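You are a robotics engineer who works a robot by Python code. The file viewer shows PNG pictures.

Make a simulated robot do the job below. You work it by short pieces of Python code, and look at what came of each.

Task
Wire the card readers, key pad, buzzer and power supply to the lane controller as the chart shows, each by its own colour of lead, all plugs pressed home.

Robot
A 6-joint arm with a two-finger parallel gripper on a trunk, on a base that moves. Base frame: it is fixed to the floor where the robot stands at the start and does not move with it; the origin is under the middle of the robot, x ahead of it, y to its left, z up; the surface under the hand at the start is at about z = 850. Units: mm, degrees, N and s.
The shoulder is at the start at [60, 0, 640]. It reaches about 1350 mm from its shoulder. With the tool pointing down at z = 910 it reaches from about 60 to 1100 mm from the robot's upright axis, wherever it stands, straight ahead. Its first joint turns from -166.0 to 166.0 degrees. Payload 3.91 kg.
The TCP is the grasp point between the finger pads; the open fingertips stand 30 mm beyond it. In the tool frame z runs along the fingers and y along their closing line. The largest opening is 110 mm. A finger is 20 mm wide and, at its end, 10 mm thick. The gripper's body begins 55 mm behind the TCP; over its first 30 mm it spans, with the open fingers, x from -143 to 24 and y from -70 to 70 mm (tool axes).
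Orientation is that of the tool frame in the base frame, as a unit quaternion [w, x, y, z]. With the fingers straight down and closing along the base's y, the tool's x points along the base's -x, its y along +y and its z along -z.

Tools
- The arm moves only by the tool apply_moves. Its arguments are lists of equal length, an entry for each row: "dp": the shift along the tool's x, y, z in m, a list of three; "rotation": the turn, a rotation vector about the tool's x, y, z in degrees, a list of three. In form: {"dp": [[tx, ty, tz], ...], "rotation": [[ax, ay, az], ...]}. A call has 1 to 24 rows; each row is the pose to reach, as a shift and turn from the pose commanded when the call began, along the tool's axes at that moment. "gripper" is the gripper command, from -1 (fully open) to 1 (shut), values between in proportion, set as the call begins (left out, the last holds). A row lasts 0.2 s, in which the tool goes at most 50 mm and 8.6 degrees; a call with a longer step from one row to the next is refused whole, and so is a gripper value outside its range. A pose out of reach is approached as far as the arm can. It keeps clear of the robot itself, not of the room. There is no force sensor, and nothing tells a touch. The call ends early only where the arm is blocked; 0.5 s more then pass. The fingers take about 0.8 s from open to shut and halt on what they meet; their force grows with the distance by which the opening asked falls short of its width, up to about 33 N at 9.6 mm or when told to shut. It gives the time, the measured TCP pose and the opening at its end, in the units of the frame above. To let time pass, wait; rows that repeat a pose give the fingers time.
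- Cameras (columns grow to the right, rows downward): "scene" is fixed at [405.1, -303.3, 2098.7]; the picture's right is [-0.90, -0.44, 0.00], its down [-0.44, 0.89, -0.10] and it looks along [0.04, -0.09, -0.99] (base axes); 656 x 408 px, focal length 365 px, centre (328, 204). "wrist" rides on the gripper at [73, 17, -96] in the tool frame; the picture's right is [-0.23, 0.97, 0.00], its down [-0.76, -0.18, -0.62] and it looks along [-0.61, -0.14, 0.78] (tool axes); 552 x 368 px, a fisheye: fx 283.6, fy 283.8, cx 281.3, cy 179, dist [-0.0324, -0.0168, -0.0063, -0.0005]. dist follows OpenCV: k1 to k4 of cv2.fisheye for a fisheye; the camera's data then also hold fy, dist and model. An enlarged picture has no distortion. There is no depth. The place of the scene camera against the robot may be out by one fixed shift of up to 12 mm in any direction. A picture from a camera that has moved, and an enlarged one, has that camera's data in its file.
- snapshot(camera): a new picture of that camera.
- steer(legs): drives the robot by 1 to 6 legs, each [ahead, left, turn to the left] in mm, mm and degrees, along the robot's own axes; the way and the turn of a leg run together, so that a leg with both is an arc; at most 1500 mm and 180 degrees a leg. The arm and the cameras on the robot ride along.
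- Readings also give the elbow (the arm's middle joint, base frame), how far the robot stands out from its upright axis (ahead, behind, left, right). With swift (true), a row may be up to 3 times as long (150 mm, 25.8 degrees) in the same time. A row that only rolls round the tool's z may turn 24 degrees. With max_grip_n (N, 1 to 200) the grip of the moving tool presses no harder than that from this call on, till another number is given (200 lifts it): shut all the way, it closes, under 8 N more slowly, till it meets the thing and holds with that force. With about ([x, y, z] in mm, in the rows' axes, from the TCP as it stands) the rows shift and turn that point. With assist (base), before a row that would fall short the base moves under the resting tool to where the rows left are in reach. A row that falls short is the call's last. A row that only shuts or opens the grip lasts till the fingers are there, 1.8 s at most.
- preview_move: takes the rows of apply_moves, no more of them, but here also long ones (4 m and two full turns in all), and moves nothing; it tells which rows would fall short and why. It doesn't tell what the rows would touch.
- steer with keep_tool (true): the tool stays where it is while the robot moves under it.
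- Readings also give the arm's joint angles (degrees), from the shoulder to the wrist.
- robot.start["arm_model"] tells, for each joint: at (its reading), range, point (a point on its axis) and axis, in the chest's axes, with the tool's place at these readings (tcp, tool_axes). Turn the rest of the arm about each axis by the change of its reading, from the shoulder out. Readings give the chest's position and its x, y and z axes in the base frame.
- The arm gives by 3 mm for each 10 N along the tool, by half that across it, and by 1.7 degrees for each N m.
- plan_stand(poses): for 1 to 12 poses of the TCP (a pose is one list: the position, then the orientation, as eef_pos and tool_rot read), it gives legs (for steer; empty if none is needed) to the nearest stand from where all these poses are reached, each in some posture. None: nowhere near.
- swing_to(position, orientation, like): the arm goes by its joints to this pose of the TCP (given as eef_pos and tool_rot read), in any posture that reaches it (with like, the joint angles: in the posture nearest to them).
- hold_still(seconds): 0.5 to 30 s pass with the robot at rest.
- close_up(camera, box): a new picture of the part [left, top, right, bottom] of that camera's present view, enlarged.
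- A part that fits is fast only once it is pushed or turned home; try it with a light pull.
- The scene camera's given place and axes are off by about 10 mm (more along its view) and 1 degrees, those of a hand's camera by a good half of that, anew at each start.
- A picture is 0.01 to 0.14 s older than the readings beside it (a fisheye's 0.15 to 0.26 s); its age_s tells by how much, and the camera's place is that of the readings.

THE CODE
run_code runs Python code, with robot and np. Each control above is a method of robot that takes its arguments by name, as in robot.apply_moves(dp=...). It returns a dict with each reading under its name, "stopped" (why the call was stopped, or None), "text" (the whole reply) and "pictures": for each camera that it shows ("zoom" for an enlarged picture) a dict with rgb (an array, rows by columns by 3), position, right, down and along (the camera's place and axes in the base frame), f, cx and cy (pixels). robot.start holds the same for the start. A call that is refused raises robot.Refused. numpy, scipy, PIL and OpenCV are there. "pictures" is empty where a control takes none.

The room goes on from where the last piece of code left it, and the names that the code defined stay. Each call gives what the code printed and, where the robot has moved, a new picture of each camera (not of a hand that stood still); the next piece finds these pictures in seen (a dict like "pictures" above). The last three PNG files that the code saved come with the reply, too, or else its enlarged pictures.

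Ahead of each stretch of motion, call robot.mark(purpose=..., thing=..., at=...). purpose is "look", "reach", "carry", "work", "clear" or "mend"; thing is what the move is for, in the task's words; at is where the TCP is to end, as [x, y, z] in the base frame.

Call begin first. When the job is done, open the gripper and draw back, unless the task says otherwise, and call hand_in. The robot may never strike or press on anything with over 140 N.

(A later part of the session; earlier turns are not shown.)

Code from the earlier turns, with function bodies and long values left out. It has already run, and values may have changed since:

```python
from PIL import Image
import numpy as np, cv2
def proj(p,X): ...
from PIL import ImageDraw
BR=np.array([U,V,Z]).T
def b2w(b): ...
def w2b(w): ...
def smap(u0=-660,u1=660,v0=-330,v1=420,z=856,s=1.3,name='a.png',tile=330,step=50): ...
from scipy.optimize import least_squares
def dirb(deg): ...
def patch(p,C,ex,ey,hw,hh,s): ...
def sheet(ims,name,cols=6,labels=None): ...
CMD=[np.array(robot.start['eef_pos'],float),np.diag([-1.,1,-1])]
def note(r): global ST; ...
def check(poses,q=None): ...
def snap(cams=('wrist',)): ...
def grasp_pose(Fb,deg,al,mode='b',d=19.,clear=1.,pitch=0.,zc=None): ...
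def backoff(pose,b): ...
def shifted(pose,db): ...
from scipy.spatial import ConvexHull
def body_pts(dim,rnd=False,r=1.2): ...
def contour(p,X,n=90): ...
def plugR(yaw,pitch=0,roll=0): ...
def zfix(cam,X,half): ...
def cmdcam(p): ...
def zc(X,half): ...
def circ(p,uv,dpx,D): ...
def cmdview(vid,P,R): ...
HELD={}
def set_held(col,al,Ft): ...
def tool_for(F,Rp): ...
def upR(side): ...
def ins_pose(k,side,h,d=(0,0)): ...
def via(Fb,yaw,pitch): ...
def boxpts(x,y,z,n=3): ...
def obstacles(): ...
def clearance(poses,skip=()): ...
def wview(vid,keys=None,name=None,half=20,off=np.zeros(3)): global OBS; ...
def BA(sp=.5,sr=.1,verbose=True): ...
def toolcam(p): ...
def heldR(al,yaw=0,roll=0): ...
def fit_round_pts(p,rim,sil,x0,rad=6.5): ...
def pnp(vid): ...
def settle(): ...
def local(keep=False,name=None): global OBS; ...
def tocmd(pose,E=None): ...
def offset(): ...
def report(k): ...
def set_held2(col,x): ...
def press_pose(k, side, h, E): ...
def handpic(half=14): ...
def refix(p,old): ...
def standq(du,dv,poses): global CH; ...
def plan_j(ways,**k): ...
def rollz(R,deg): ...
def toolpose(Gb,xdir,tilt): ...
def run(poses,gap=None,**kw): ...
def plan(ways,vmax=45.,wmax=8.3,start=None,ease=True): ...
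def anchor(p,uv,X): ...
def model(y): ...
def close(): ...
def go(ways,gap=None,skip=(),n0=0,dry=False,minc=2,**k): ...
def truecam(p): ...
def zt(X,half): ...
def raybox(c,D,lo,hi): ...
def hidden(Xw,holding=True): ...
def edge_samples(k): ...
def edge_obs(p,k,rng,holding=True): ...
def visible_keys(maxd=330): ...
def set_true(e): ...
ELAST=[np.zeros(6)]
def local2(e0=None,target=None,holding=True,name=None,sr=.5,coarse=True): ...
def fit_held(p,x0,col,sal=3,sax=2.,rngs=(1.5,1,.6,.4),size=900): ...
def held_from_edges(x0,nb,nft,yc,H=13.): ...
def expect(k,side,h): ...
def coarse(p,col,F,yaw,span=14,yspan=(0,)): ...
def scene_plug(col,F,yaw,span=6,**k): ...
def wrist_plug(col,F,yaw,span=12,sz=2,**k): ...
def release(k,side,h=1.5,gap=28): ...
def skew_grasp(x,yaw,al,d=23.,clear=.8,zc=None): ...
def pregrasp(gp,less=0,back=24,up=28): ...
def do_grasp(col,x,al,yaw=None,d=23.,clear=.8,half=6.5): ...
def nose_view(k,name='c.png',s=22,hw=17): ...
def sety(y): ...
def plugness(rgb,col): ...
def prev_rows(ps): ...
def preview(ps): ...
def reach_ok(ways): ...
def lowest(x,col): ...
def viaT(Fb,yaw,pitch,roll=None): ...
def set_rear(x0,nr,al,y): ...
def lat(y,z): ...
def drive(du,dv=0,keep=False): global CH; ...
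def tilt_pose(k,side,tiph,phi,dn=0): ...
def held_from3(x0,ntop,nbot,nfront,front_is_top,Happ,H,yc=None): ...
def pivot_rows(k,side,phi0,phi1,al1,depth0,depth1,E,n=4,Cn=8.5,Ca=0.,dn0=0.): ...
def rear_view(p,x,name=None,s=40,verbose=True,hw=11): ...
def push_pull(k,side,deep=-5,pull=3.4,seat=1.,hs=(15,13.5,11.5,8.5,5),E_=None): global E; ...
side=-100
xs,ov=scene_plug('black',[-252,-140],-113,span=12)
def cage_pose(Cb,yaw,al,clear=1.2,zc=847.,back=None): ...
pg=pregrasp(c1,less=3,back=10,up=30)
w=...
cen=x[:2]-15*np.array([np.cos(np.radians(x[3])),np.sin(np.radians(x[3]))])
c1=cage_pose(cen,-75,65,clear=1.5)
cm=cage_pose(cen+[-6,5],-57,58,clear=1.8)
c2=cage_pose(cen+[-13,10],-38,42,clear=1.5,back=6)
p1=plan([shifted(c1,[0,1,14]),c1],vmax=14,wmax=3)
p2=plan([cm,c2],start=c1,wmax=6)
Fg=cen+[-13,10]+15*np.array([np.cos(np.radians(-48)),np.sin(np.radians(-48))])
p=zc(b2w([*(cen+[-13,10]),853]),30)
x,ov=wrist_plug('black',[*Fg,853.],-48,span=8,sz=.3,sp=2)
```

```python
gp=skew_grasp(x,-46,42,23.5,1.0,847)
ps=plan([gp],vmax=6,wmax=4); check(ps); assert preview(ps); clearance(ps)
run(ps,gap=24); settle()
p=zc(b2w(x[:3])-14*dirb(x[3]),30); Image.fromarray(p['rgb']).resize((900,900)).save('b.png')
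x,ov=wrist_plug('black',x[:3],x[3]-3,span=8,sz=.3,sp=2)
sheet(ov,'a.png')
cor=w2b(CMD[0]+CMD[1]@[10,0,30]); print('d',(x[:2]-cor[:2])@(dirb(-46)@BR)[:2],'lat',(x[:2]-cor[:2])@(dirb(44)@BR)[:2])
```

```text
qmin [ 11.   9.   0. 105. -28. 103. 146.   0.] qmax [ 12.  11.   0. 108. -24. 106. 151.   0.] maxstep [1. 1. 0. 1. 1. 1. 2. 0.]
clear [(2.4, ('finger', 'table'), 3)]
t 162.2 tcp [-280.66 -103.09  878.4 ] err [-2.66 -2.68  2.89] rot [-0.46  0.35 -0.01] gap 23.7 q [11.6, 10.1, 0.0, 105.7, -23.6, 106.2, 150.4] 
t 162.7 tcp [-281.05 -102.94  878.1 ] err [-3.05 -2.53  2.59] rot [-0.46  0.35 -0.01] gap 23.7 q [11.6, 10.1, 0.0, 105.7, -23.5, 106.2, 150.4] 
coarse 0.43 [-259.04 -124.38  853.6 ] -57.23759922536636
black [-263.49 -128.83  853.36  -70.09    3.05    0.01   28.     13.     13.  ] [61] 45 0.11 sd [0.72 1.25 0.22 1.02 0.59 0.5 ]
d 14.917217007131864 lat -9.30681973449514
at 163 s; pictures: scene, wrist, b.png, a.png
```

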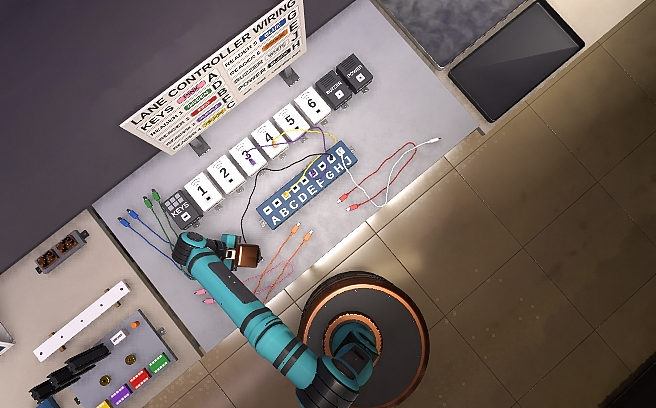

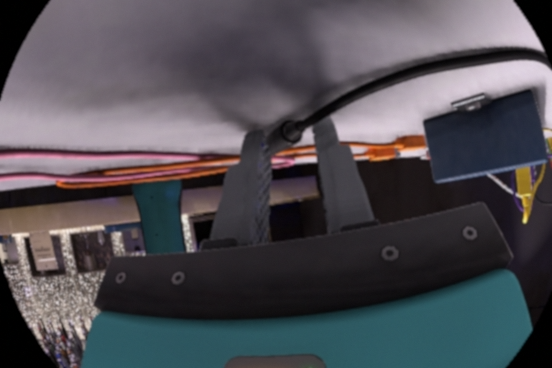

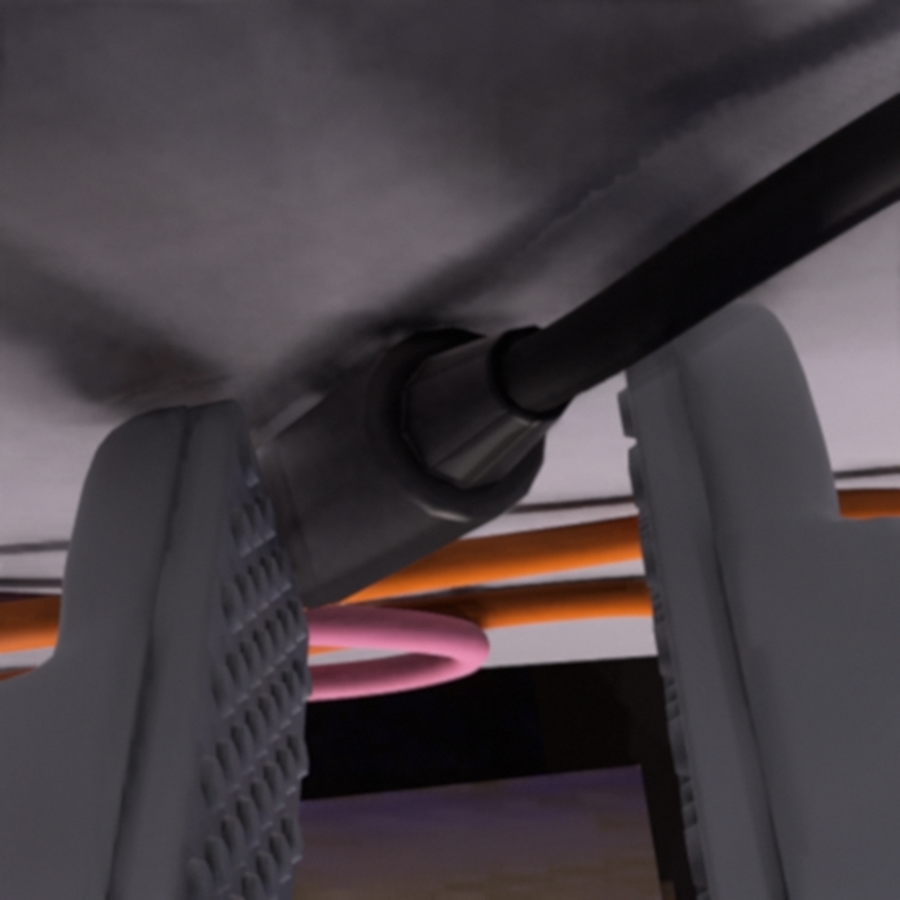

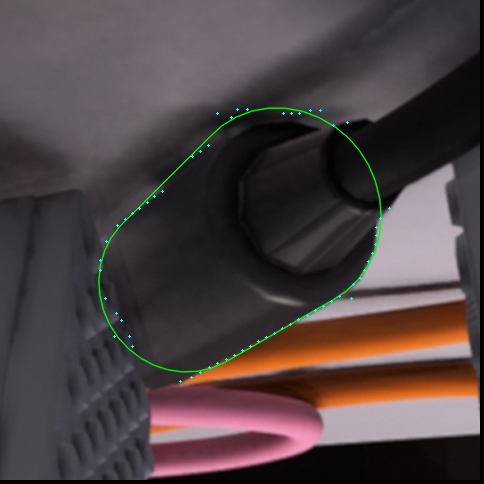

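```python
sc=p['rgb'].shape[0]/900
rim=np.array([(432,328),(470,332),(545,440),(541,472),(522,503),(390,350)])*sc
sil=np.array([(340,390),(300,418),(265,445),(480,528),(420,560),(350,596)])*sc
def fit_lying_pts(p,rim,sil,x0,rad=6.5,sz=.3):
    a=np.linspace(0,2*np.pi,200)
    def dist(Q,pts): return np.array([cv2.pointPolygonTest(Q.astype(np.float32),(float(u),float(v)),True) for u,v in pts])
    def f(x):
        R=plugR(x[3],x[4],0); F=b2w(x[:3]); c1=proj(p,F+np.c_[np.full(200,-26.8),rad*np.cos(a),rad*np.sin(a)]@R.T)
        q=proj(p,F+body_pts((28,2*rad,13),True)@R.T); h=q[ConvexHull(q).vertices]; ppm=p['f']/150
        return np.r_[dist(c1,rim)/ppm/.1,dist(h,sil)/ppm/.1,(x[2]-853)/sz,x[4]/1.5]
    s=least_squares(f,x0,jac=lambda x:np.array([(f(x+e*.02)-f(x-e*.02))/.04 for e in np.eye(5)]).T); print(s.x,'rms',np.sqrt(np.mean(s.fun**2)).round(2),'sd',np.sqrt(np.diag(np.linalg.inv(s.jac.T@s.jac)))); return s.x
x=fit_lying_pts(p,rim,sil,np.array([-261,-135,853,-76,0.]))
ax=(dirb(-46)@BR)[:2]; la=(dirb(44)@BR)[:2]
for back in (0,14,28):
    c=x[:2]-back*(dirb(x[3])@BR)[:2]; print(back,'along',round((c-cor[:2])@ax,1),'lat',round((c-cor[:2])@la,1))
```

```text
[-261.27 -137.15  852.88  -79.59    0.21] rms 0.57 sd [0.46 0.7  0.21 1.48 0.72]
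0 along 22.4 lat -13.5
14 along 10.8 lat -5.7
28 along -0.9 lat 2.0
at 163 s; pictures: none, as the robot has not moved
```

```python
C=cor[:2]+4.5*ax-3*la
gp=grasp_pose(C,-50,43.5,d=0,clear=1.0,zc=847)
ps=plan([gp],vmax=4,wmax=3); check(ps); assert preview(ps); clearance(ps)
run(ps); close(); settle()
a=np.radians(43.5); pp=np.array([-np.sin(a),0,np.cos(a)]); nn=np.array([-np.cos(a),0,-np.sin(a)])
set_held2('black',[*(np.array([10,0,30])+20*pp+6.1*nn+[0,-.3,0]),43.5,0,0]); x0=HELD['x'].copy()
hp=handpic(); im=rear_view(hp,x0,'b.png',s=36); Image.fromarray(hp['rgb']).resize((1104,1104)).save('a.png')
```

```text
qmin [ 12.  10.   0. 105. -23. 106. 151.   0.] qmax [ 13.  11.   0. 106. -21. 106. 153.   0.] maxstep [1. 1. 0. 0. 1. 1. 1. 0.]
clear [(2.4, ('finger', 'table'), 2)]
t 164.0 tcp [-279.96 -106.61  879.5 ] err [-4.2  -1.05  3.6 ] rot [-0.27  0.13  0.1 ] gap 23.7 q [12.6, 9.7, 0.0, 105.8, -21.0, 106.3, 153.1] 
t 164.8 tcp [-280.05 -106.65  879.6 ] err [-4.29 -1.09  3.7 ] rot [-0.34  0.53 -0.19] gap 11.8 q [12.6, 9.6, 0.0, 105.8, -20.8, 106.1, 153.0] 
t 165.3 tcp [-280.05 -106.65  879.6 ] err [-4.29 -1.09  3.7 ] rot [-0.34  0.53 -0.19] gap 11.8 q [12.6, 9.6, 0.0, 105.8, -20.8, 106.2, 153.0] 
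n edges at y -5.5 -3 : 9.51(2) 9.24(3) 8.79(4) 6.32(4)
n edges at y 3 5.2 : 10.85(11) 10.54(20)
y edges at n -5 -3 : -8.71(5)
y edges at n 2 5 : 6.07(7) 6.49(4)
at 165 s; pictures: scene, wrist, b.png, a.png
```

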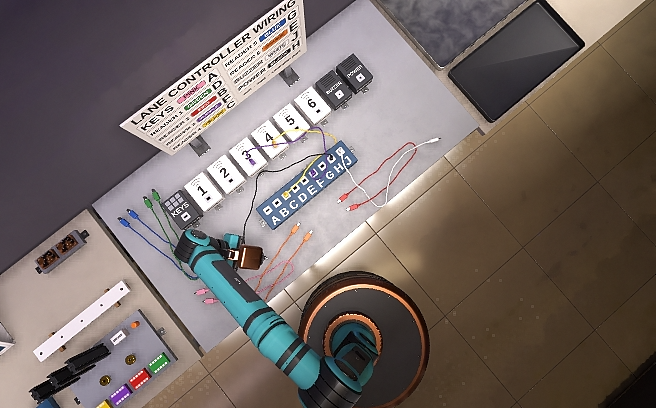

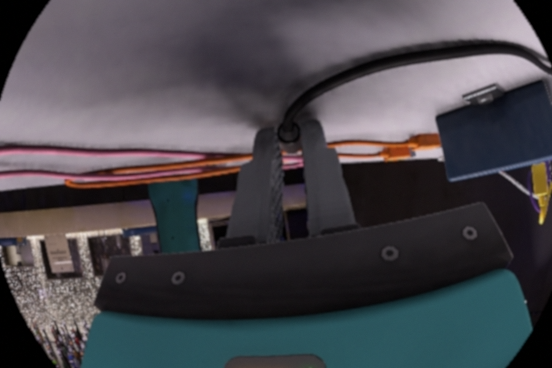

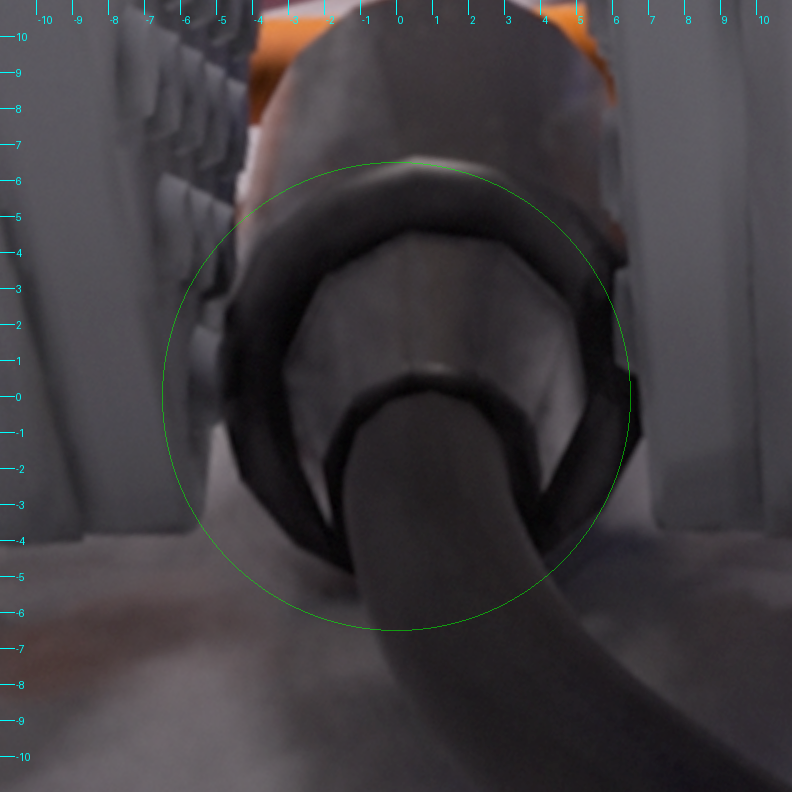

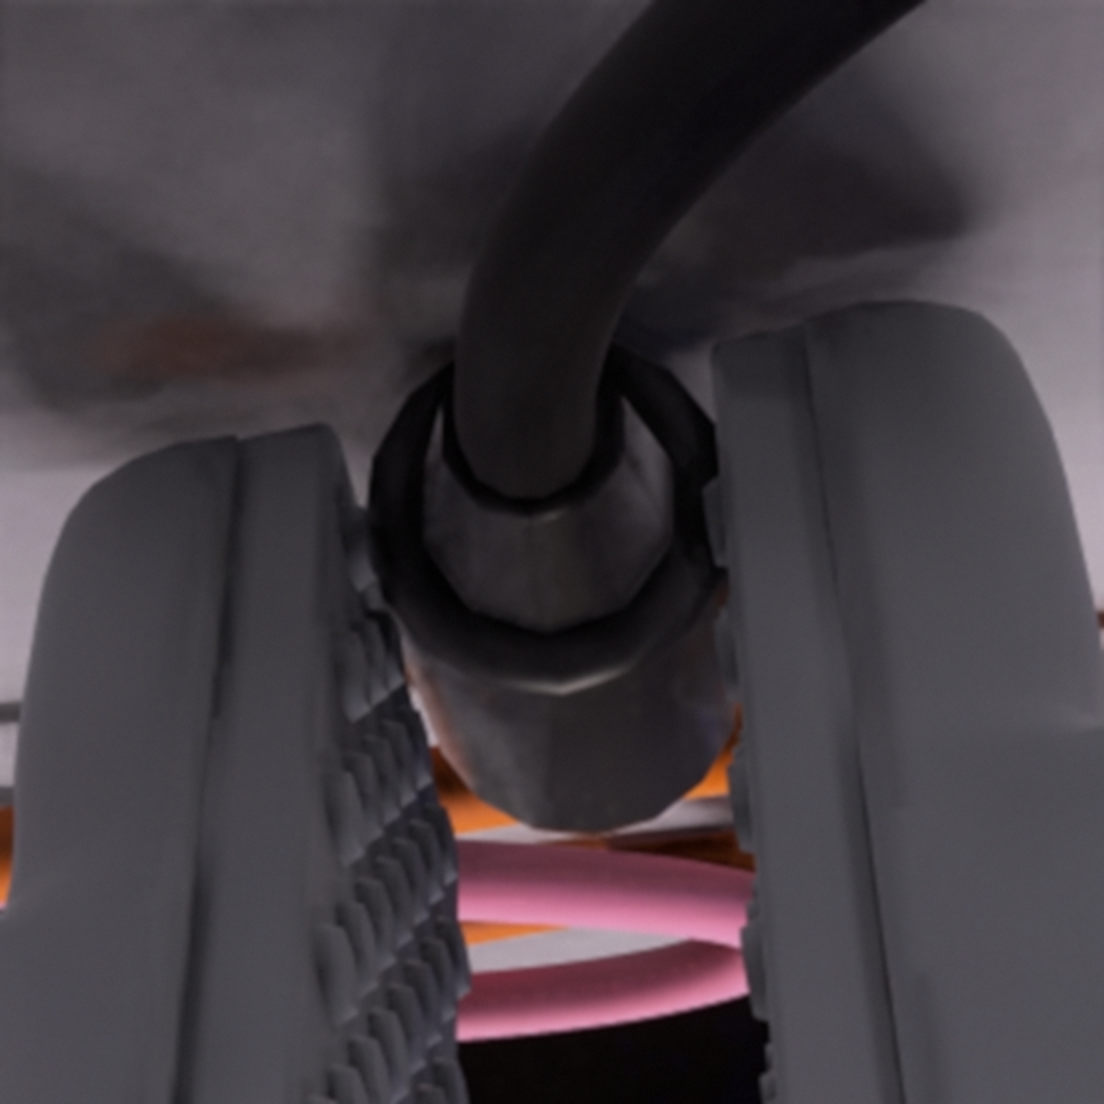

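```python
def fit_round2(p,rim,sil,x0,rad=6.45,sy=2.,syaw=6.,sax=8.,rr=None):
    p=toolcam(p); a=np.linspace(0,2*np.pi,200); rr=rr or rad
    def dist(Q,pts): return np.array([cv2.pointPolygonTest(Q.astype(np.float32),(float(u),float(v)),True) for u,v in pts])
    def f(x):
        R=heldR(x[3],x[4]); c1=proj(p,x[:3]+np.c_[np.full(200,-26.8),rr*np.cos(a),rr*np.sin(a)]@R.T)
        q=proj(p,x[:3]+body_pts((28,2*rad,2*rad),True)@R.T); h=q[ConvexHull(q).vertices]; ppm=p['f']/150
        return np.r_[dist(c1,rim)/ppm/.08,dist(h,sil)/ppm/.08,x[1]/sy,x[4]/syaw,(x[3]-x0[3])/8,((x[:3]-x0[:3])@heldR(x0[3])[:,0])/sax]
    s=least_squares(f,x0[:5],jac=lambda x:np.array([(f(x+e*.02)-f(x-e*.02))/.04 for e in np.eye(5)]).T)
    x=s.x; R=heldR(x[3],x[4]); print('held',x,'rms',np.sqrt(np.mean(s.fun**2)).round(2),'sd',np.sqrt(np.diag(np.linalg.inv(s.jac.T@s.jac))),'d',((x[:3]-[10,0,30])@R[:,0]).round(1),'rear y',(x[:3]-28*R[:,0])[1].round(2))
    im=cv2.resize(p['rgb'],None,fx=2,fy=2,interpolation=cv2.INTER_CUBIC); im=(255*(im/255.)**.7).astype(np.uint8)
    q=proj(p,x[:3]+body_pts((28,2*rad,2*rad),True)@R.T); h=q[ConvexHull(q).vertices]; c1=proj(p,x[:3]+np.c_[np.full(200,-26.8),rr*np.cos(a),rr*np.sin(a)]@R.T)
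    for Q in (h,c1): cv2.polylines(im,[np.round((Q*2+.5)*8).astype(np.int32)],True,(0,255,0),1,cv2.LINE_AA,3)
    for u,v in np.r_[rim,sil]: cv2.circle(im,(int(u*2+1),int(v*2+1)),3,(255,0,0),-1)
    Image.fromarray(im).save('c.png'); return np.r_[x,0]
rim=np.array([(371,475),(371,530),(384,585),(678,380),(708,422),(625,350),(405,400),(445,362)])/2-.25
sil=np.array([(412,670),(450,750),(480,790),(530,824),(600,832),(660,813),(705,772)])/2-.25
xh=fit_round2(hp,rim,sil,x0)
```

```text
held [-15.31  -2.45  50.7   45.53  -4.39] rms 0.91 sd [0.55 0.12 0.81 0.41 0.16] d 32.7 rear y -0.31
at 165 s; pictures: c.png
```

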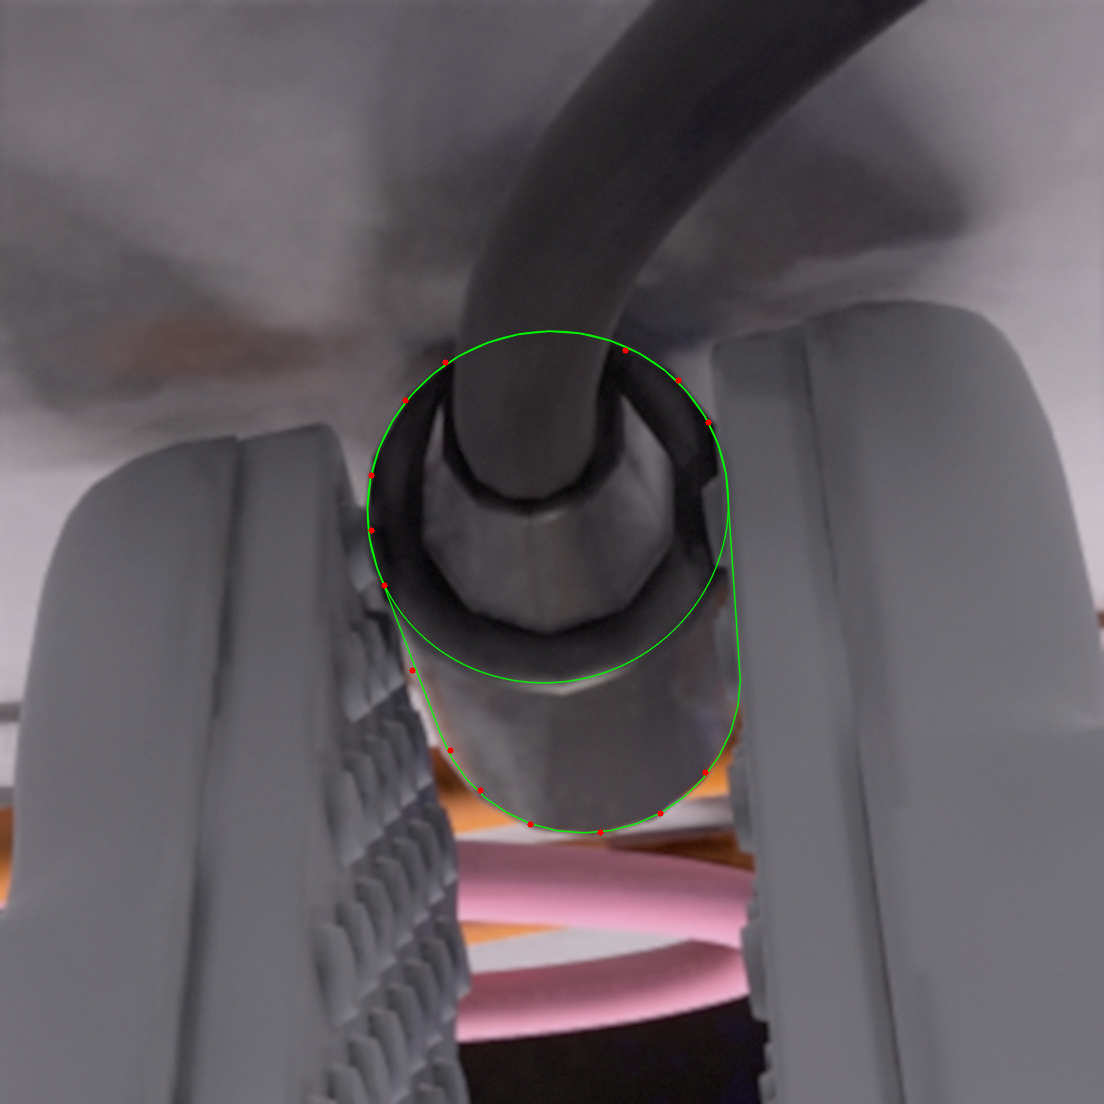

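```python
hp0=hp
r=robot.hold_still(seconds=3); note(r); snap()
hp1=handpic()
A=toolcam(hp0); B=toolcam(hp1)
R=heldR(xh[3],xh[4]); C=xh[:3]-R[:,0]*26.8
a=patch(A,C,R[:,1],R[:,2],13,13,30); b=patch(B,C,R[:,1],R[:,2],13,13,30)
g=lambda im:(255*(im/255.)**.6).astype(np.uint8)
mix=np.dstack([g(a).mean(2),g(b).mean(2),g(b).mean(2)]).astype(np.uint8)
sheet([g(b),mix],'a.png')
```

```text
t 168.3 tcp [-280.18 -106.6   879.6 ] err [-4.43 -1.04  3.7 ] rot [-0.34  0.53 -0.19] gap 11.8 q [12.6, 9.6, 0.0, 105.8, -20.8, 106.2, 153.0]
at 168 s; pictures: scene, wrist, a.png
```

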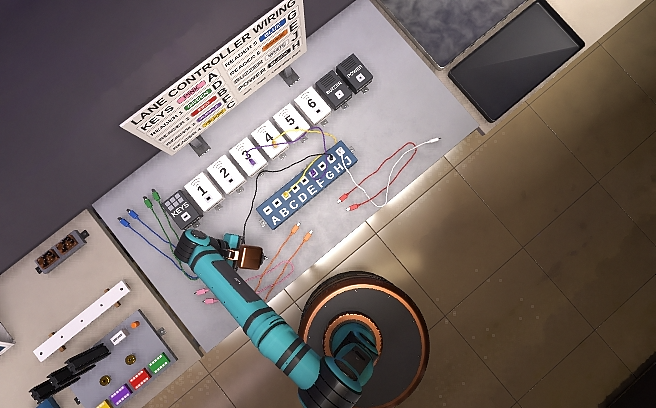

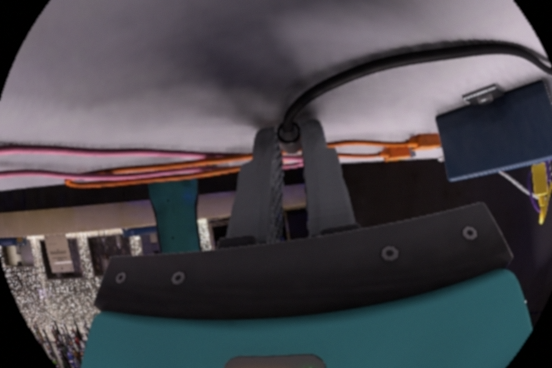

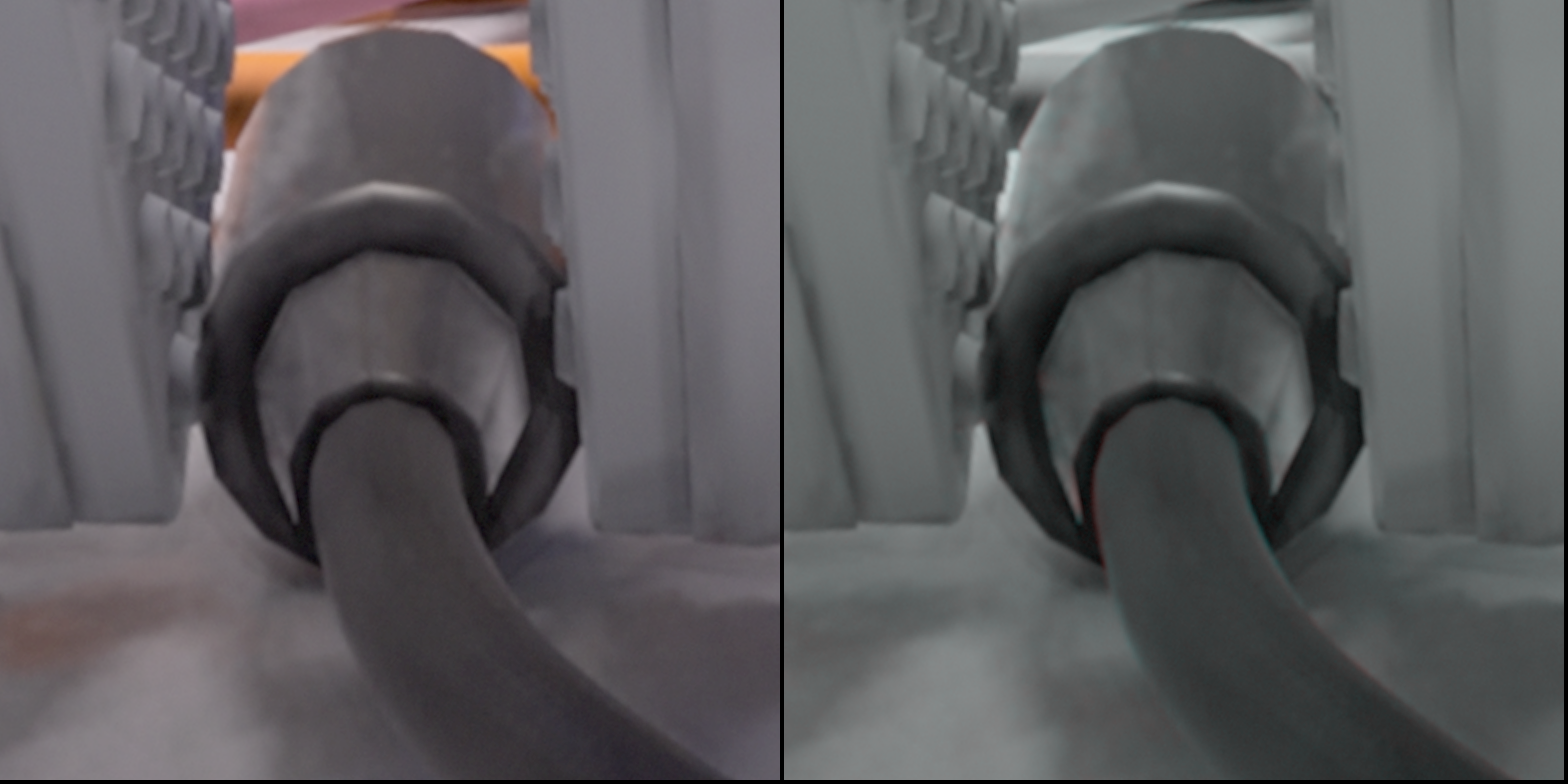

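```python
xh[4]=-4.; set_held2('black',xh); x0=HELD['x'].copy()
k='P'; side=-100
Eg=(BR@np.array([-4.,-5.,-3]),np.eye(3))
tgt=tocmd(ins_pose(k,side,26),Eg)
F0=w2b(CMD[0]+CMD[1]@HELD['F']); print(F0)
w=[via([F0[0]+8,F0[1]+12,905],-50,12),via([-150,-20,1010],-52,45),via([100,15,1040],-65,62),via([380,25,1010],-85,80),via([462,85,985],-95,88),via([415,132,955],-100,90),tgt]
ps=go(w,dry=True,n0=2); clearance([ins_pose(k,side,-1)])
```

```text
[-247.22 -143.38  852.11]
qmin [ 13.   2.   0.  60. -21.  44. 118.   0.] qmax [ 75.  30.   0. 105.  32. 104. 151.   0.] maxstep [4. 3. 0. 5. 4. 6. 4. 0.]
clear []
rows 25
clear [(14.8, ('finger', 'devP'), 0), (17.0, ('bulge', 'table'), 0)]
at 168 s; pictures: scene, wrist
```

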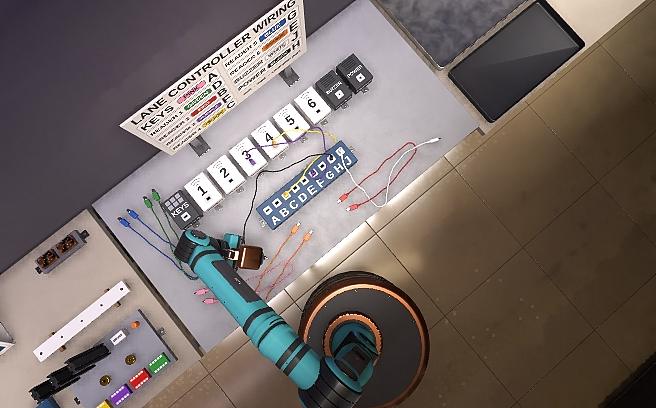

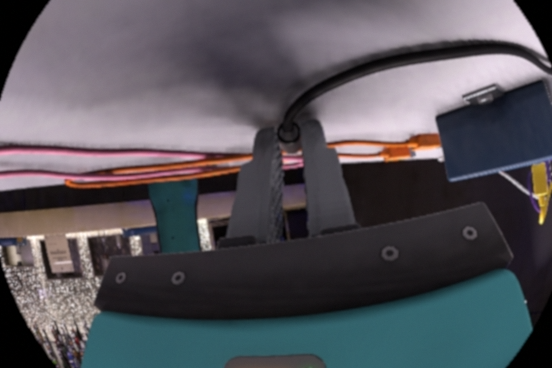

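```python
robot.mark(purpose='carry',thing='black plug to the power supply',at=[float(v) for v in tgt[0]])
i=int(np.argmax([w2b(P+R@HELD['F'])[0]>275 for P,R in ps])); print(i,len(ps))
run(ps[:i+1]); rest=ps[i+1:]; snap()
m=smap(-250,520,-220,260,885,2.4,'a.png')
```

```text
16 25
t 172.3 tcp [ 279.19    6.06 1075.9 ] err [-1.17 -4.09 -1.85] rot [-0.14  0.26  0.  ] gap 11.8 q [68.2, 17.3, 0.0, 70.4, 23.1, 75.0, 117.7]
at 173 s; pictures: scene, wrist, a.png
```

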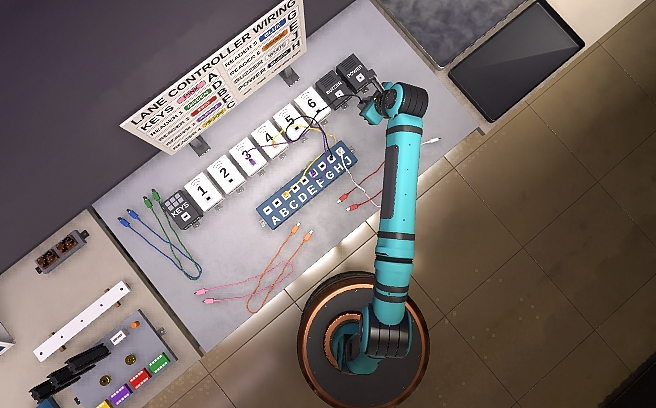

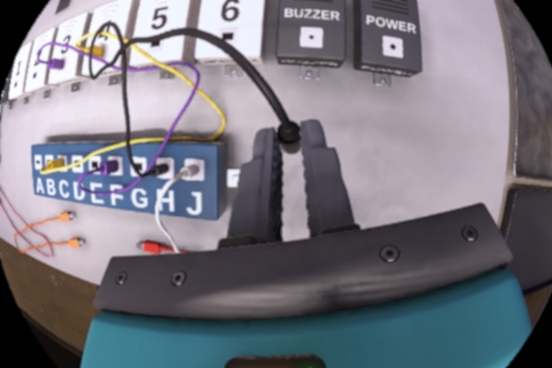

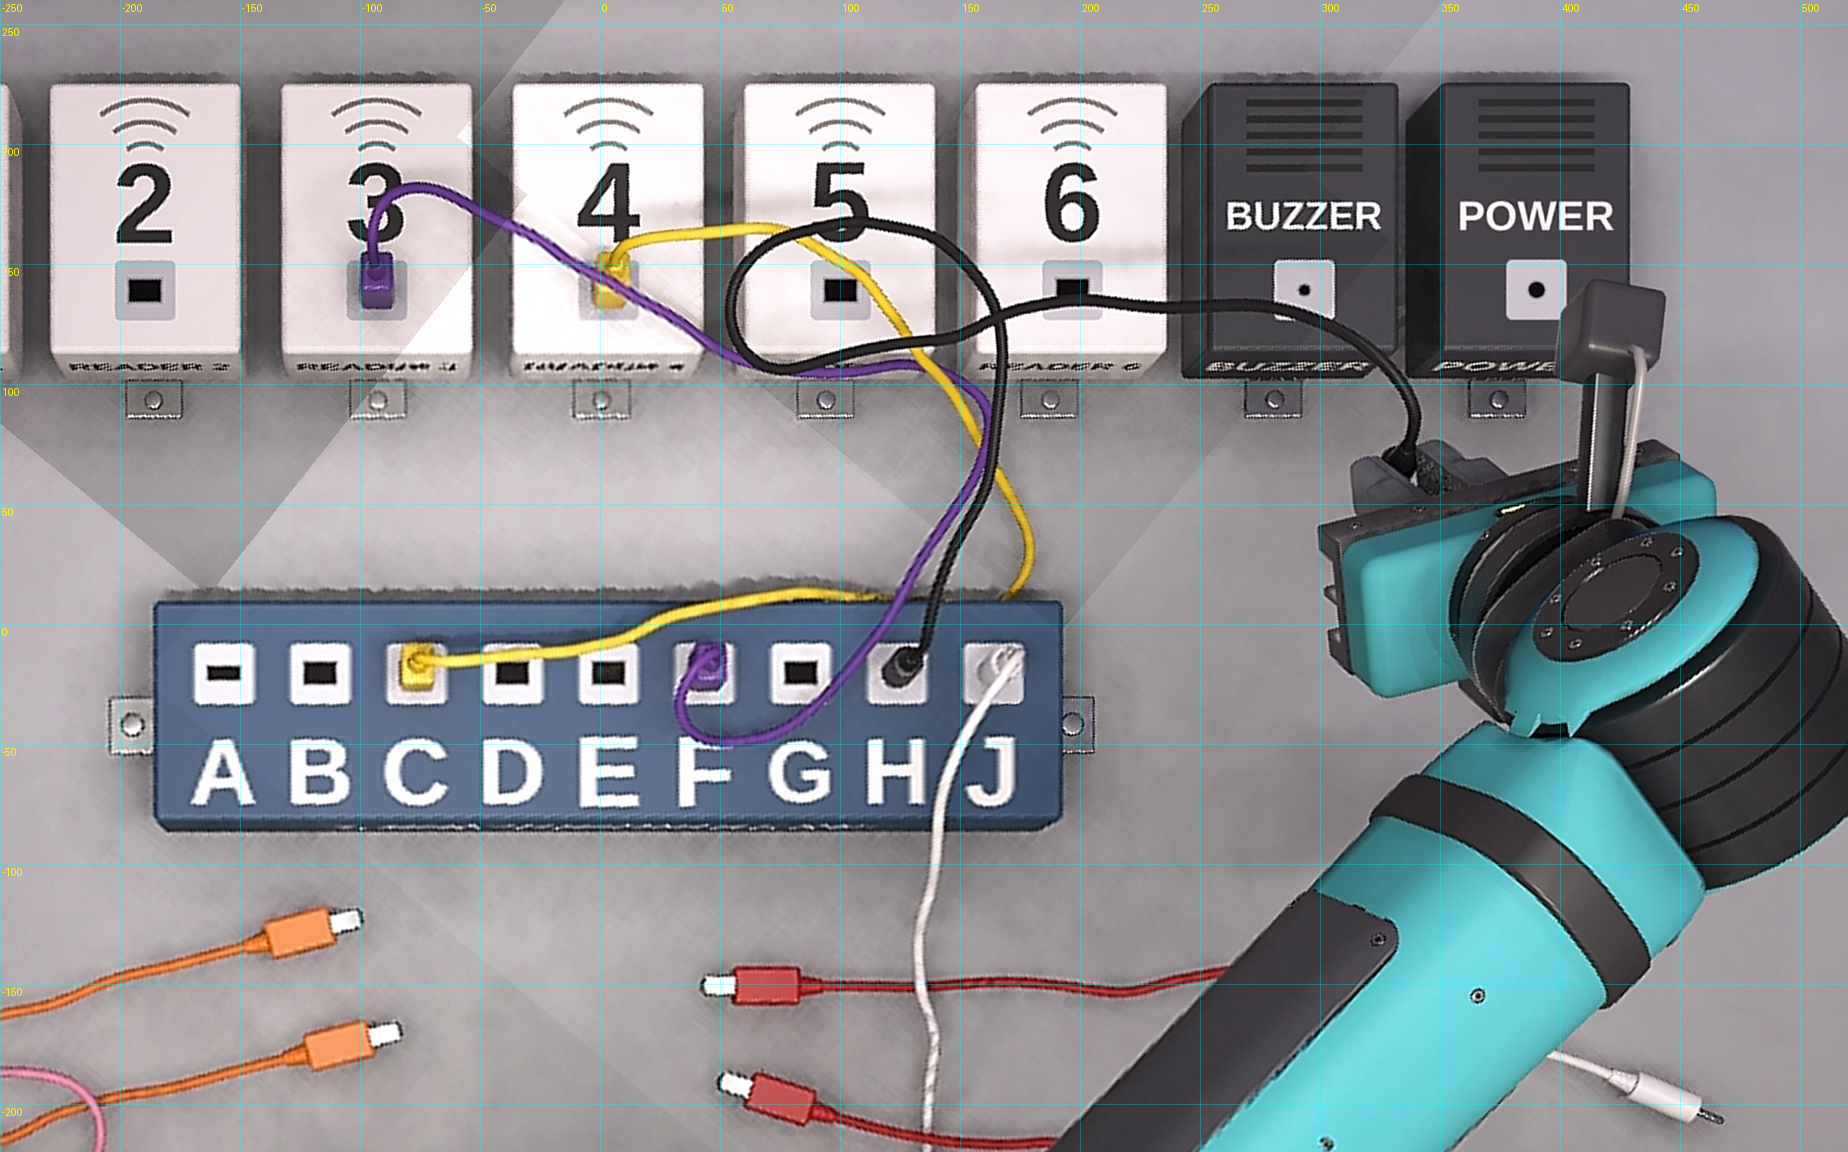

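```python
w=[via([410,-20,1000],-80,78),via([535,-45,960],-90,86),via([500,70,962],-98,90),via([415,132,952],-100,90),tgt]
go(w); settle()
m=smap(-50,620,-220,260,885,2.4,'a.png')
local2(np.r_[Eg[0],0,0,0],target=k,name='b.png'); report(k)
```

```text
qmin [ 68.  19.   0.  61.  24.  44. 109.   0.] qmax [ 84.  31.   0.  72.  37.  75. 130.   0.] maxstep [3. 2. 0. 4. 3. 6. 4. 0.]
clear []
rows 14
t 176.8 tcp [386.47 114.09 962.3 ] err [-1.06 -4.36 -1.51] rot [-0.05  0.15 -0.07] gap 11.8 q [68.1, 26.2, 0.0, 72.9, 31.4, 43.7, 128.7] 
t 177.3 tcp [386.56 114.13 962.3 ] err [-0.97 -4.32 -1.51] rot [-0.05  0.15 -0.07] gap 11.8 q [68.1, 26.2, 0.0, 72.9, 31.4, 43.7, 128.7] 
true-cmd [ 3.81  0.06 -3.86] rot [-0.11  0.43 -0.21] holes ['6', 'Z'] edges {'6': (45, 0.09), 'Z': (44, 0.04), 'P': (6, 0.02)} sd [0.3  0.16 0.3 ]
F-sock [ 7.62  5.   25.12] tip-sock [ 7.52  4.97 11.62] tilt [-0.43 -0.11] n -100.2
at 177 s; pictures: scene, wrist, a.png, b.png
```

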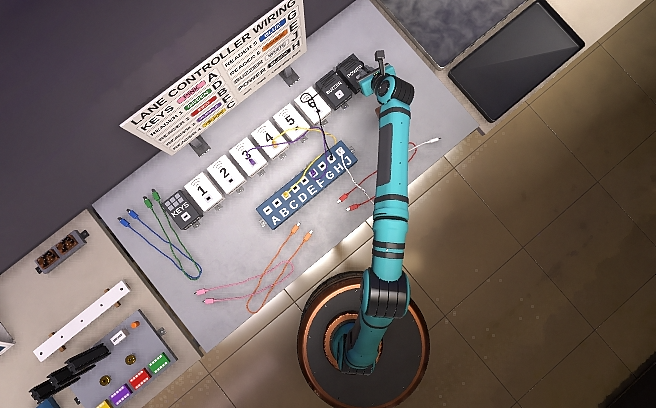

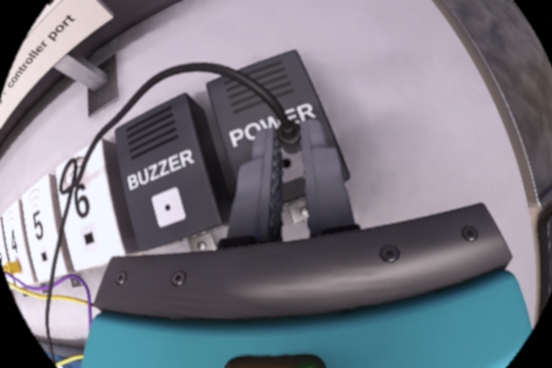

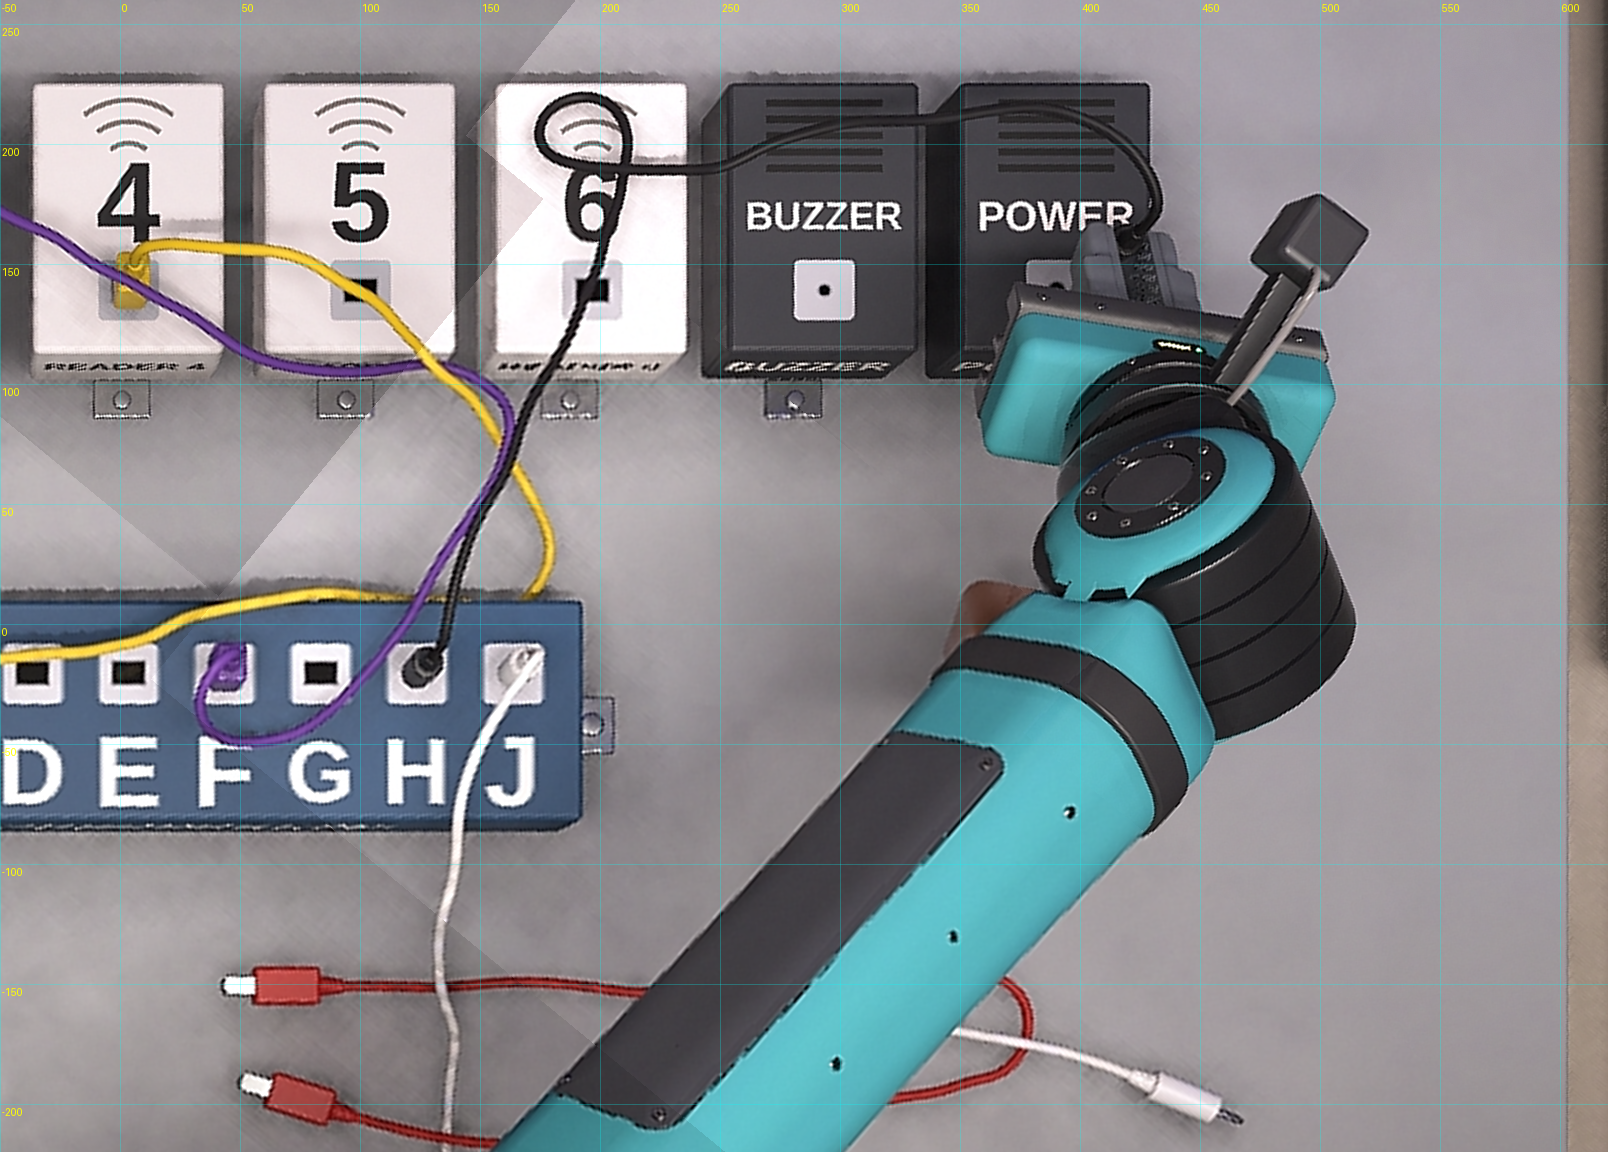

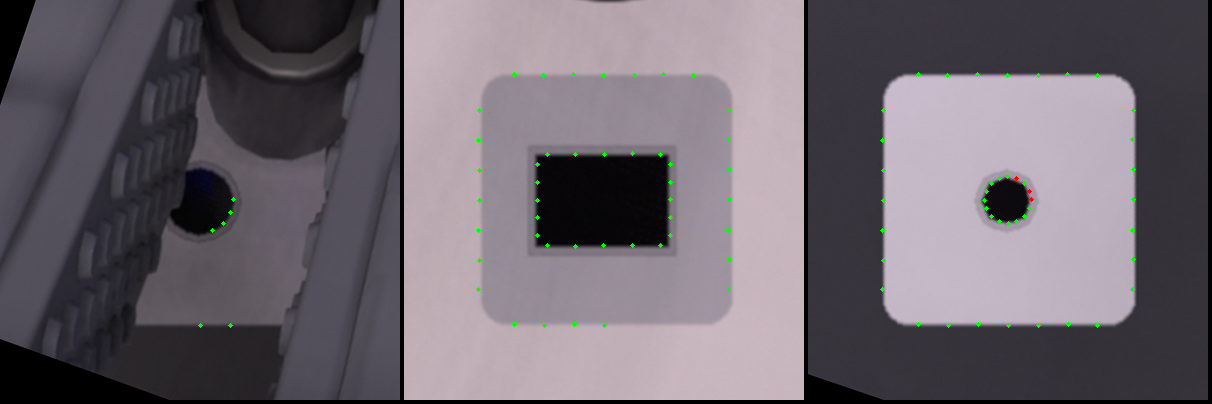

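```python
hp=handpic(); im=cv2.resize(hp['rgb'],None,fx=2,fy=2,interpolation=cv2.INTER_CUBIC); im=(255*(im/255.)**.6).astype(np.uint8)
def gridpx(im,step=100):
    I=Image.fromarray(im); d=ImageDraw.Draw(I,'RGBA')
    for a in range(0,im.shape[1],step): d.line([(a,0),(a,im.shape[0])],fill=(0,255,255,50)); d.text((a+2,2),str(a),fill=(255,255,0,255))
    for a in range(0,im.shape[0],step): d.line([(0,a),(im.shape[1],a)],fill=(0,255,255,50)); d.text((2,a+2),str(a),fill=(255,255,0,255))
    return I
gridpx(im).save('a.png')
```

```text
at 177 s; pictures: a.png
```

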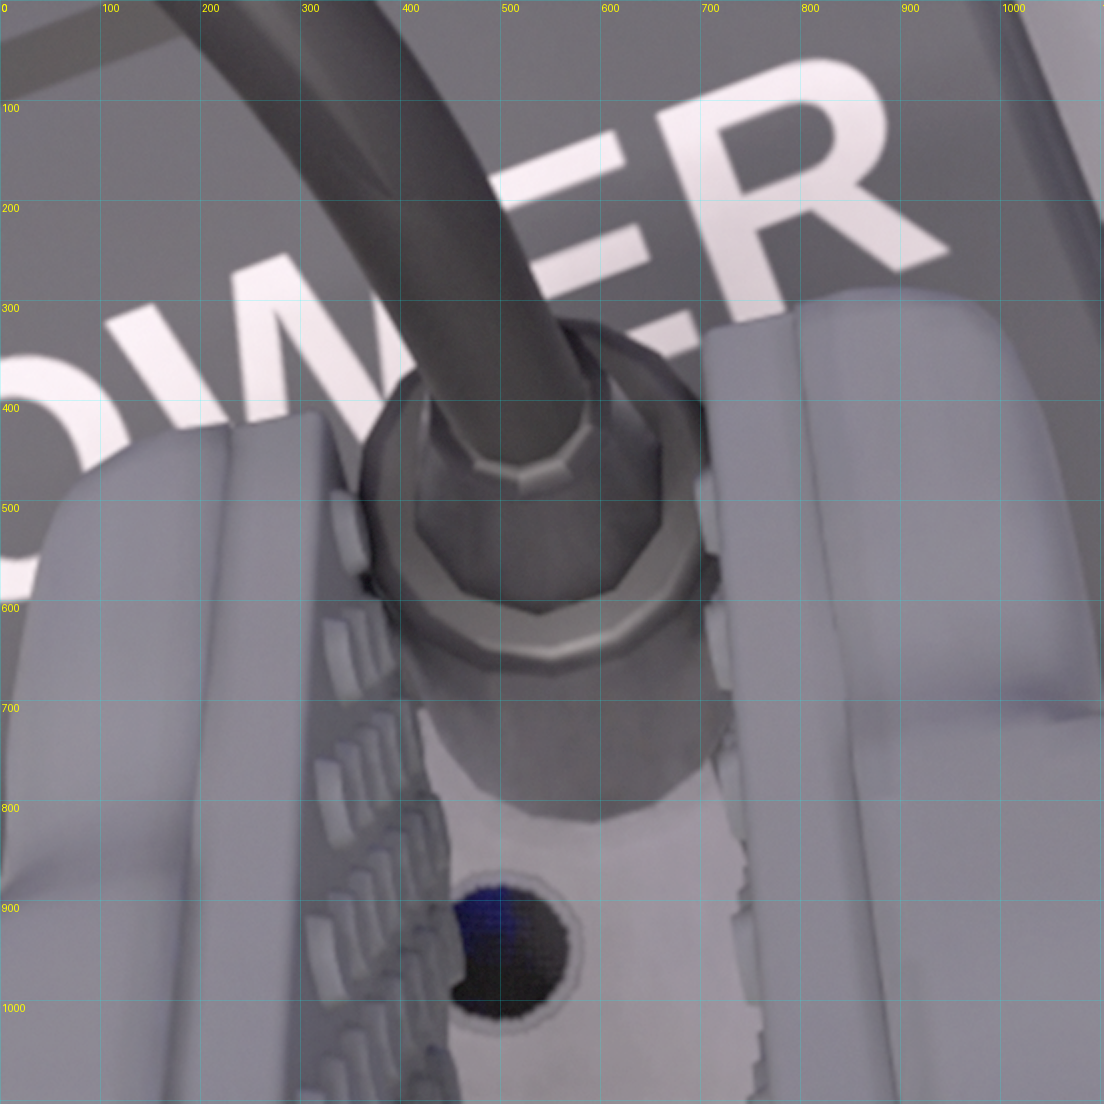

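```python
rim=np.array([(597,321),(662,357),(703,405),(408,373),(363,440),(360,505),(480,668),(556,676),(630,652),(690,605)])/2-.25
sil=np.array([(424,710),(440,742),(477,790),(533,817),(595,822),(655,802),(708,761)])/2-.25
xh=fit_round2(hp,rim,sil,x0,rad=6.5)
set_held2('black',xh); set_true(ELAST[0]); report(k)
```

```text
held [-13.84  -2.13  48.18  45.13  -4.38] rms 0.75 sd [0.28 0.08 0.42 0.16 0.15] d 29.8 rear y 0.01
F-sock [ 7.63  4.22 27.96] tip-sock [ 7.46  4.3  14.46] tilt [-0.73  0.35] n -100.2
at 177 s; pictures: c.png
```

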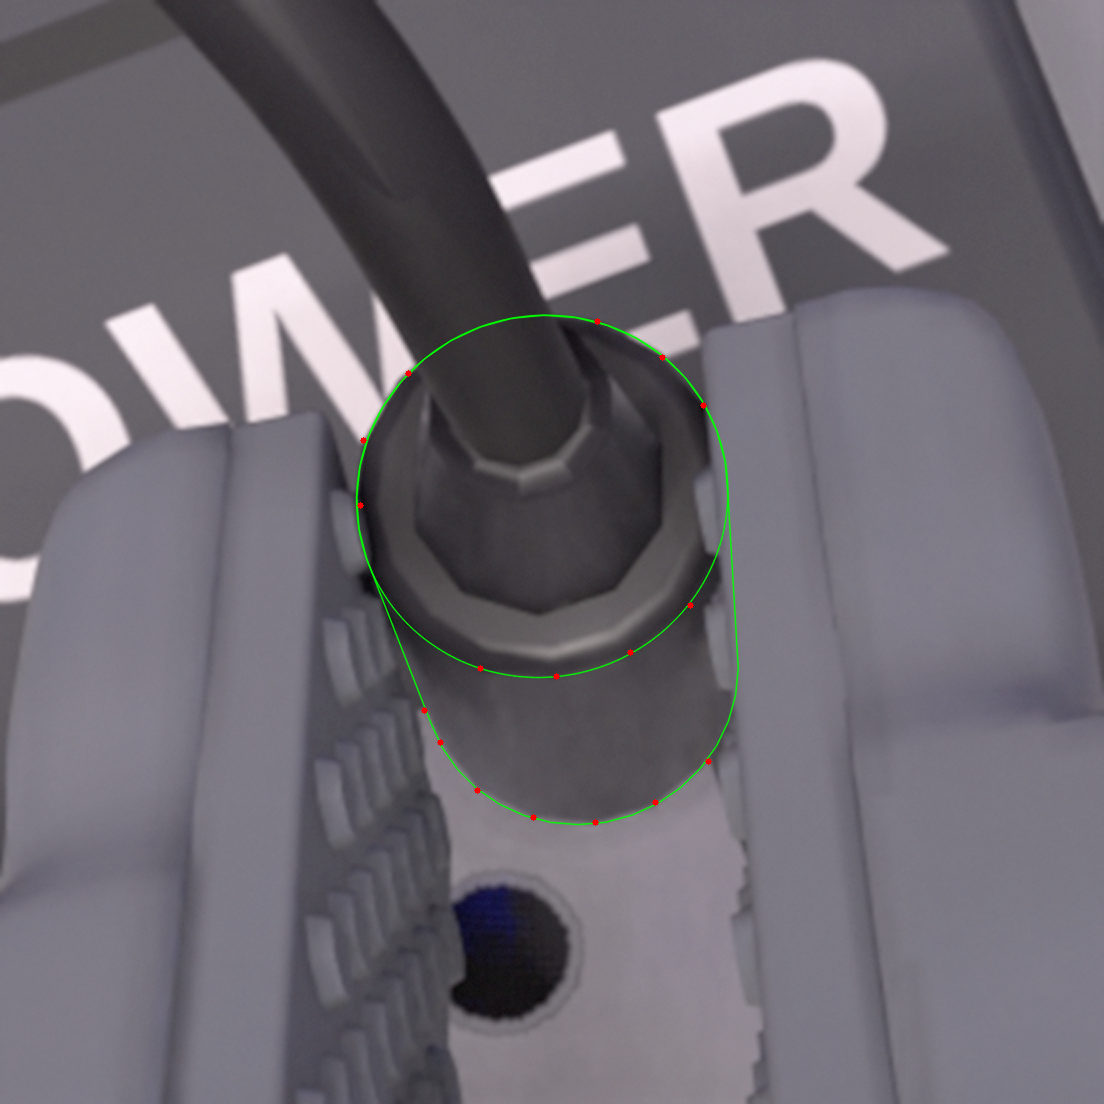

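```python
x0=HELD['x'].copy(); E=offset()
robot.mark(purpose='work',thing='press black plug into the power supply',at=[float(v) for v in tocmd(ins_pose(k,side,0),E)[0]])
run([tocmd(ins_pose(k,side,21),E),tocmd(ins_pose(k,side,17),E)]); settle()
local2(target=k,name='a.png'); report(k); nose_view(k)
```

```text
t 178.1 tcp [378.54 110.99 951.3 ] err [-0.87 -3.49 -1.62] rot [-0.13  0.57 -0.26] gap 11.8 q [67.7, 25.4, 0.0, 75.2, 31.3, 42.3, 128.1] 
t 178.6 tcp [378.36 110.91 951.5 ] err [-1.05 -3.57 -1.42] rot [-0.13  0.57 -0.26] gap 11.8 q [67.7, 25.4, 0.0, 75.3, 31.3, 42.3, 128.1] 
true-cmd [ 2.68  0.31 -4.19] rot [-0.2   0.86 -0.37] holes ['6', 'Z'] edges {'6': (48, 0.07), 'Z': (44, 0.07), 'P': (3, 0.02)} sd [0.27 0.18 0.88]
F-sock [-1.31  0.21 16.65] tip-sock [-1.41  0.19  3.15] tilt [-0.44 -0.09] n -100.2
at 179 s; pictures: scene, wrist, a.png, c.png
```

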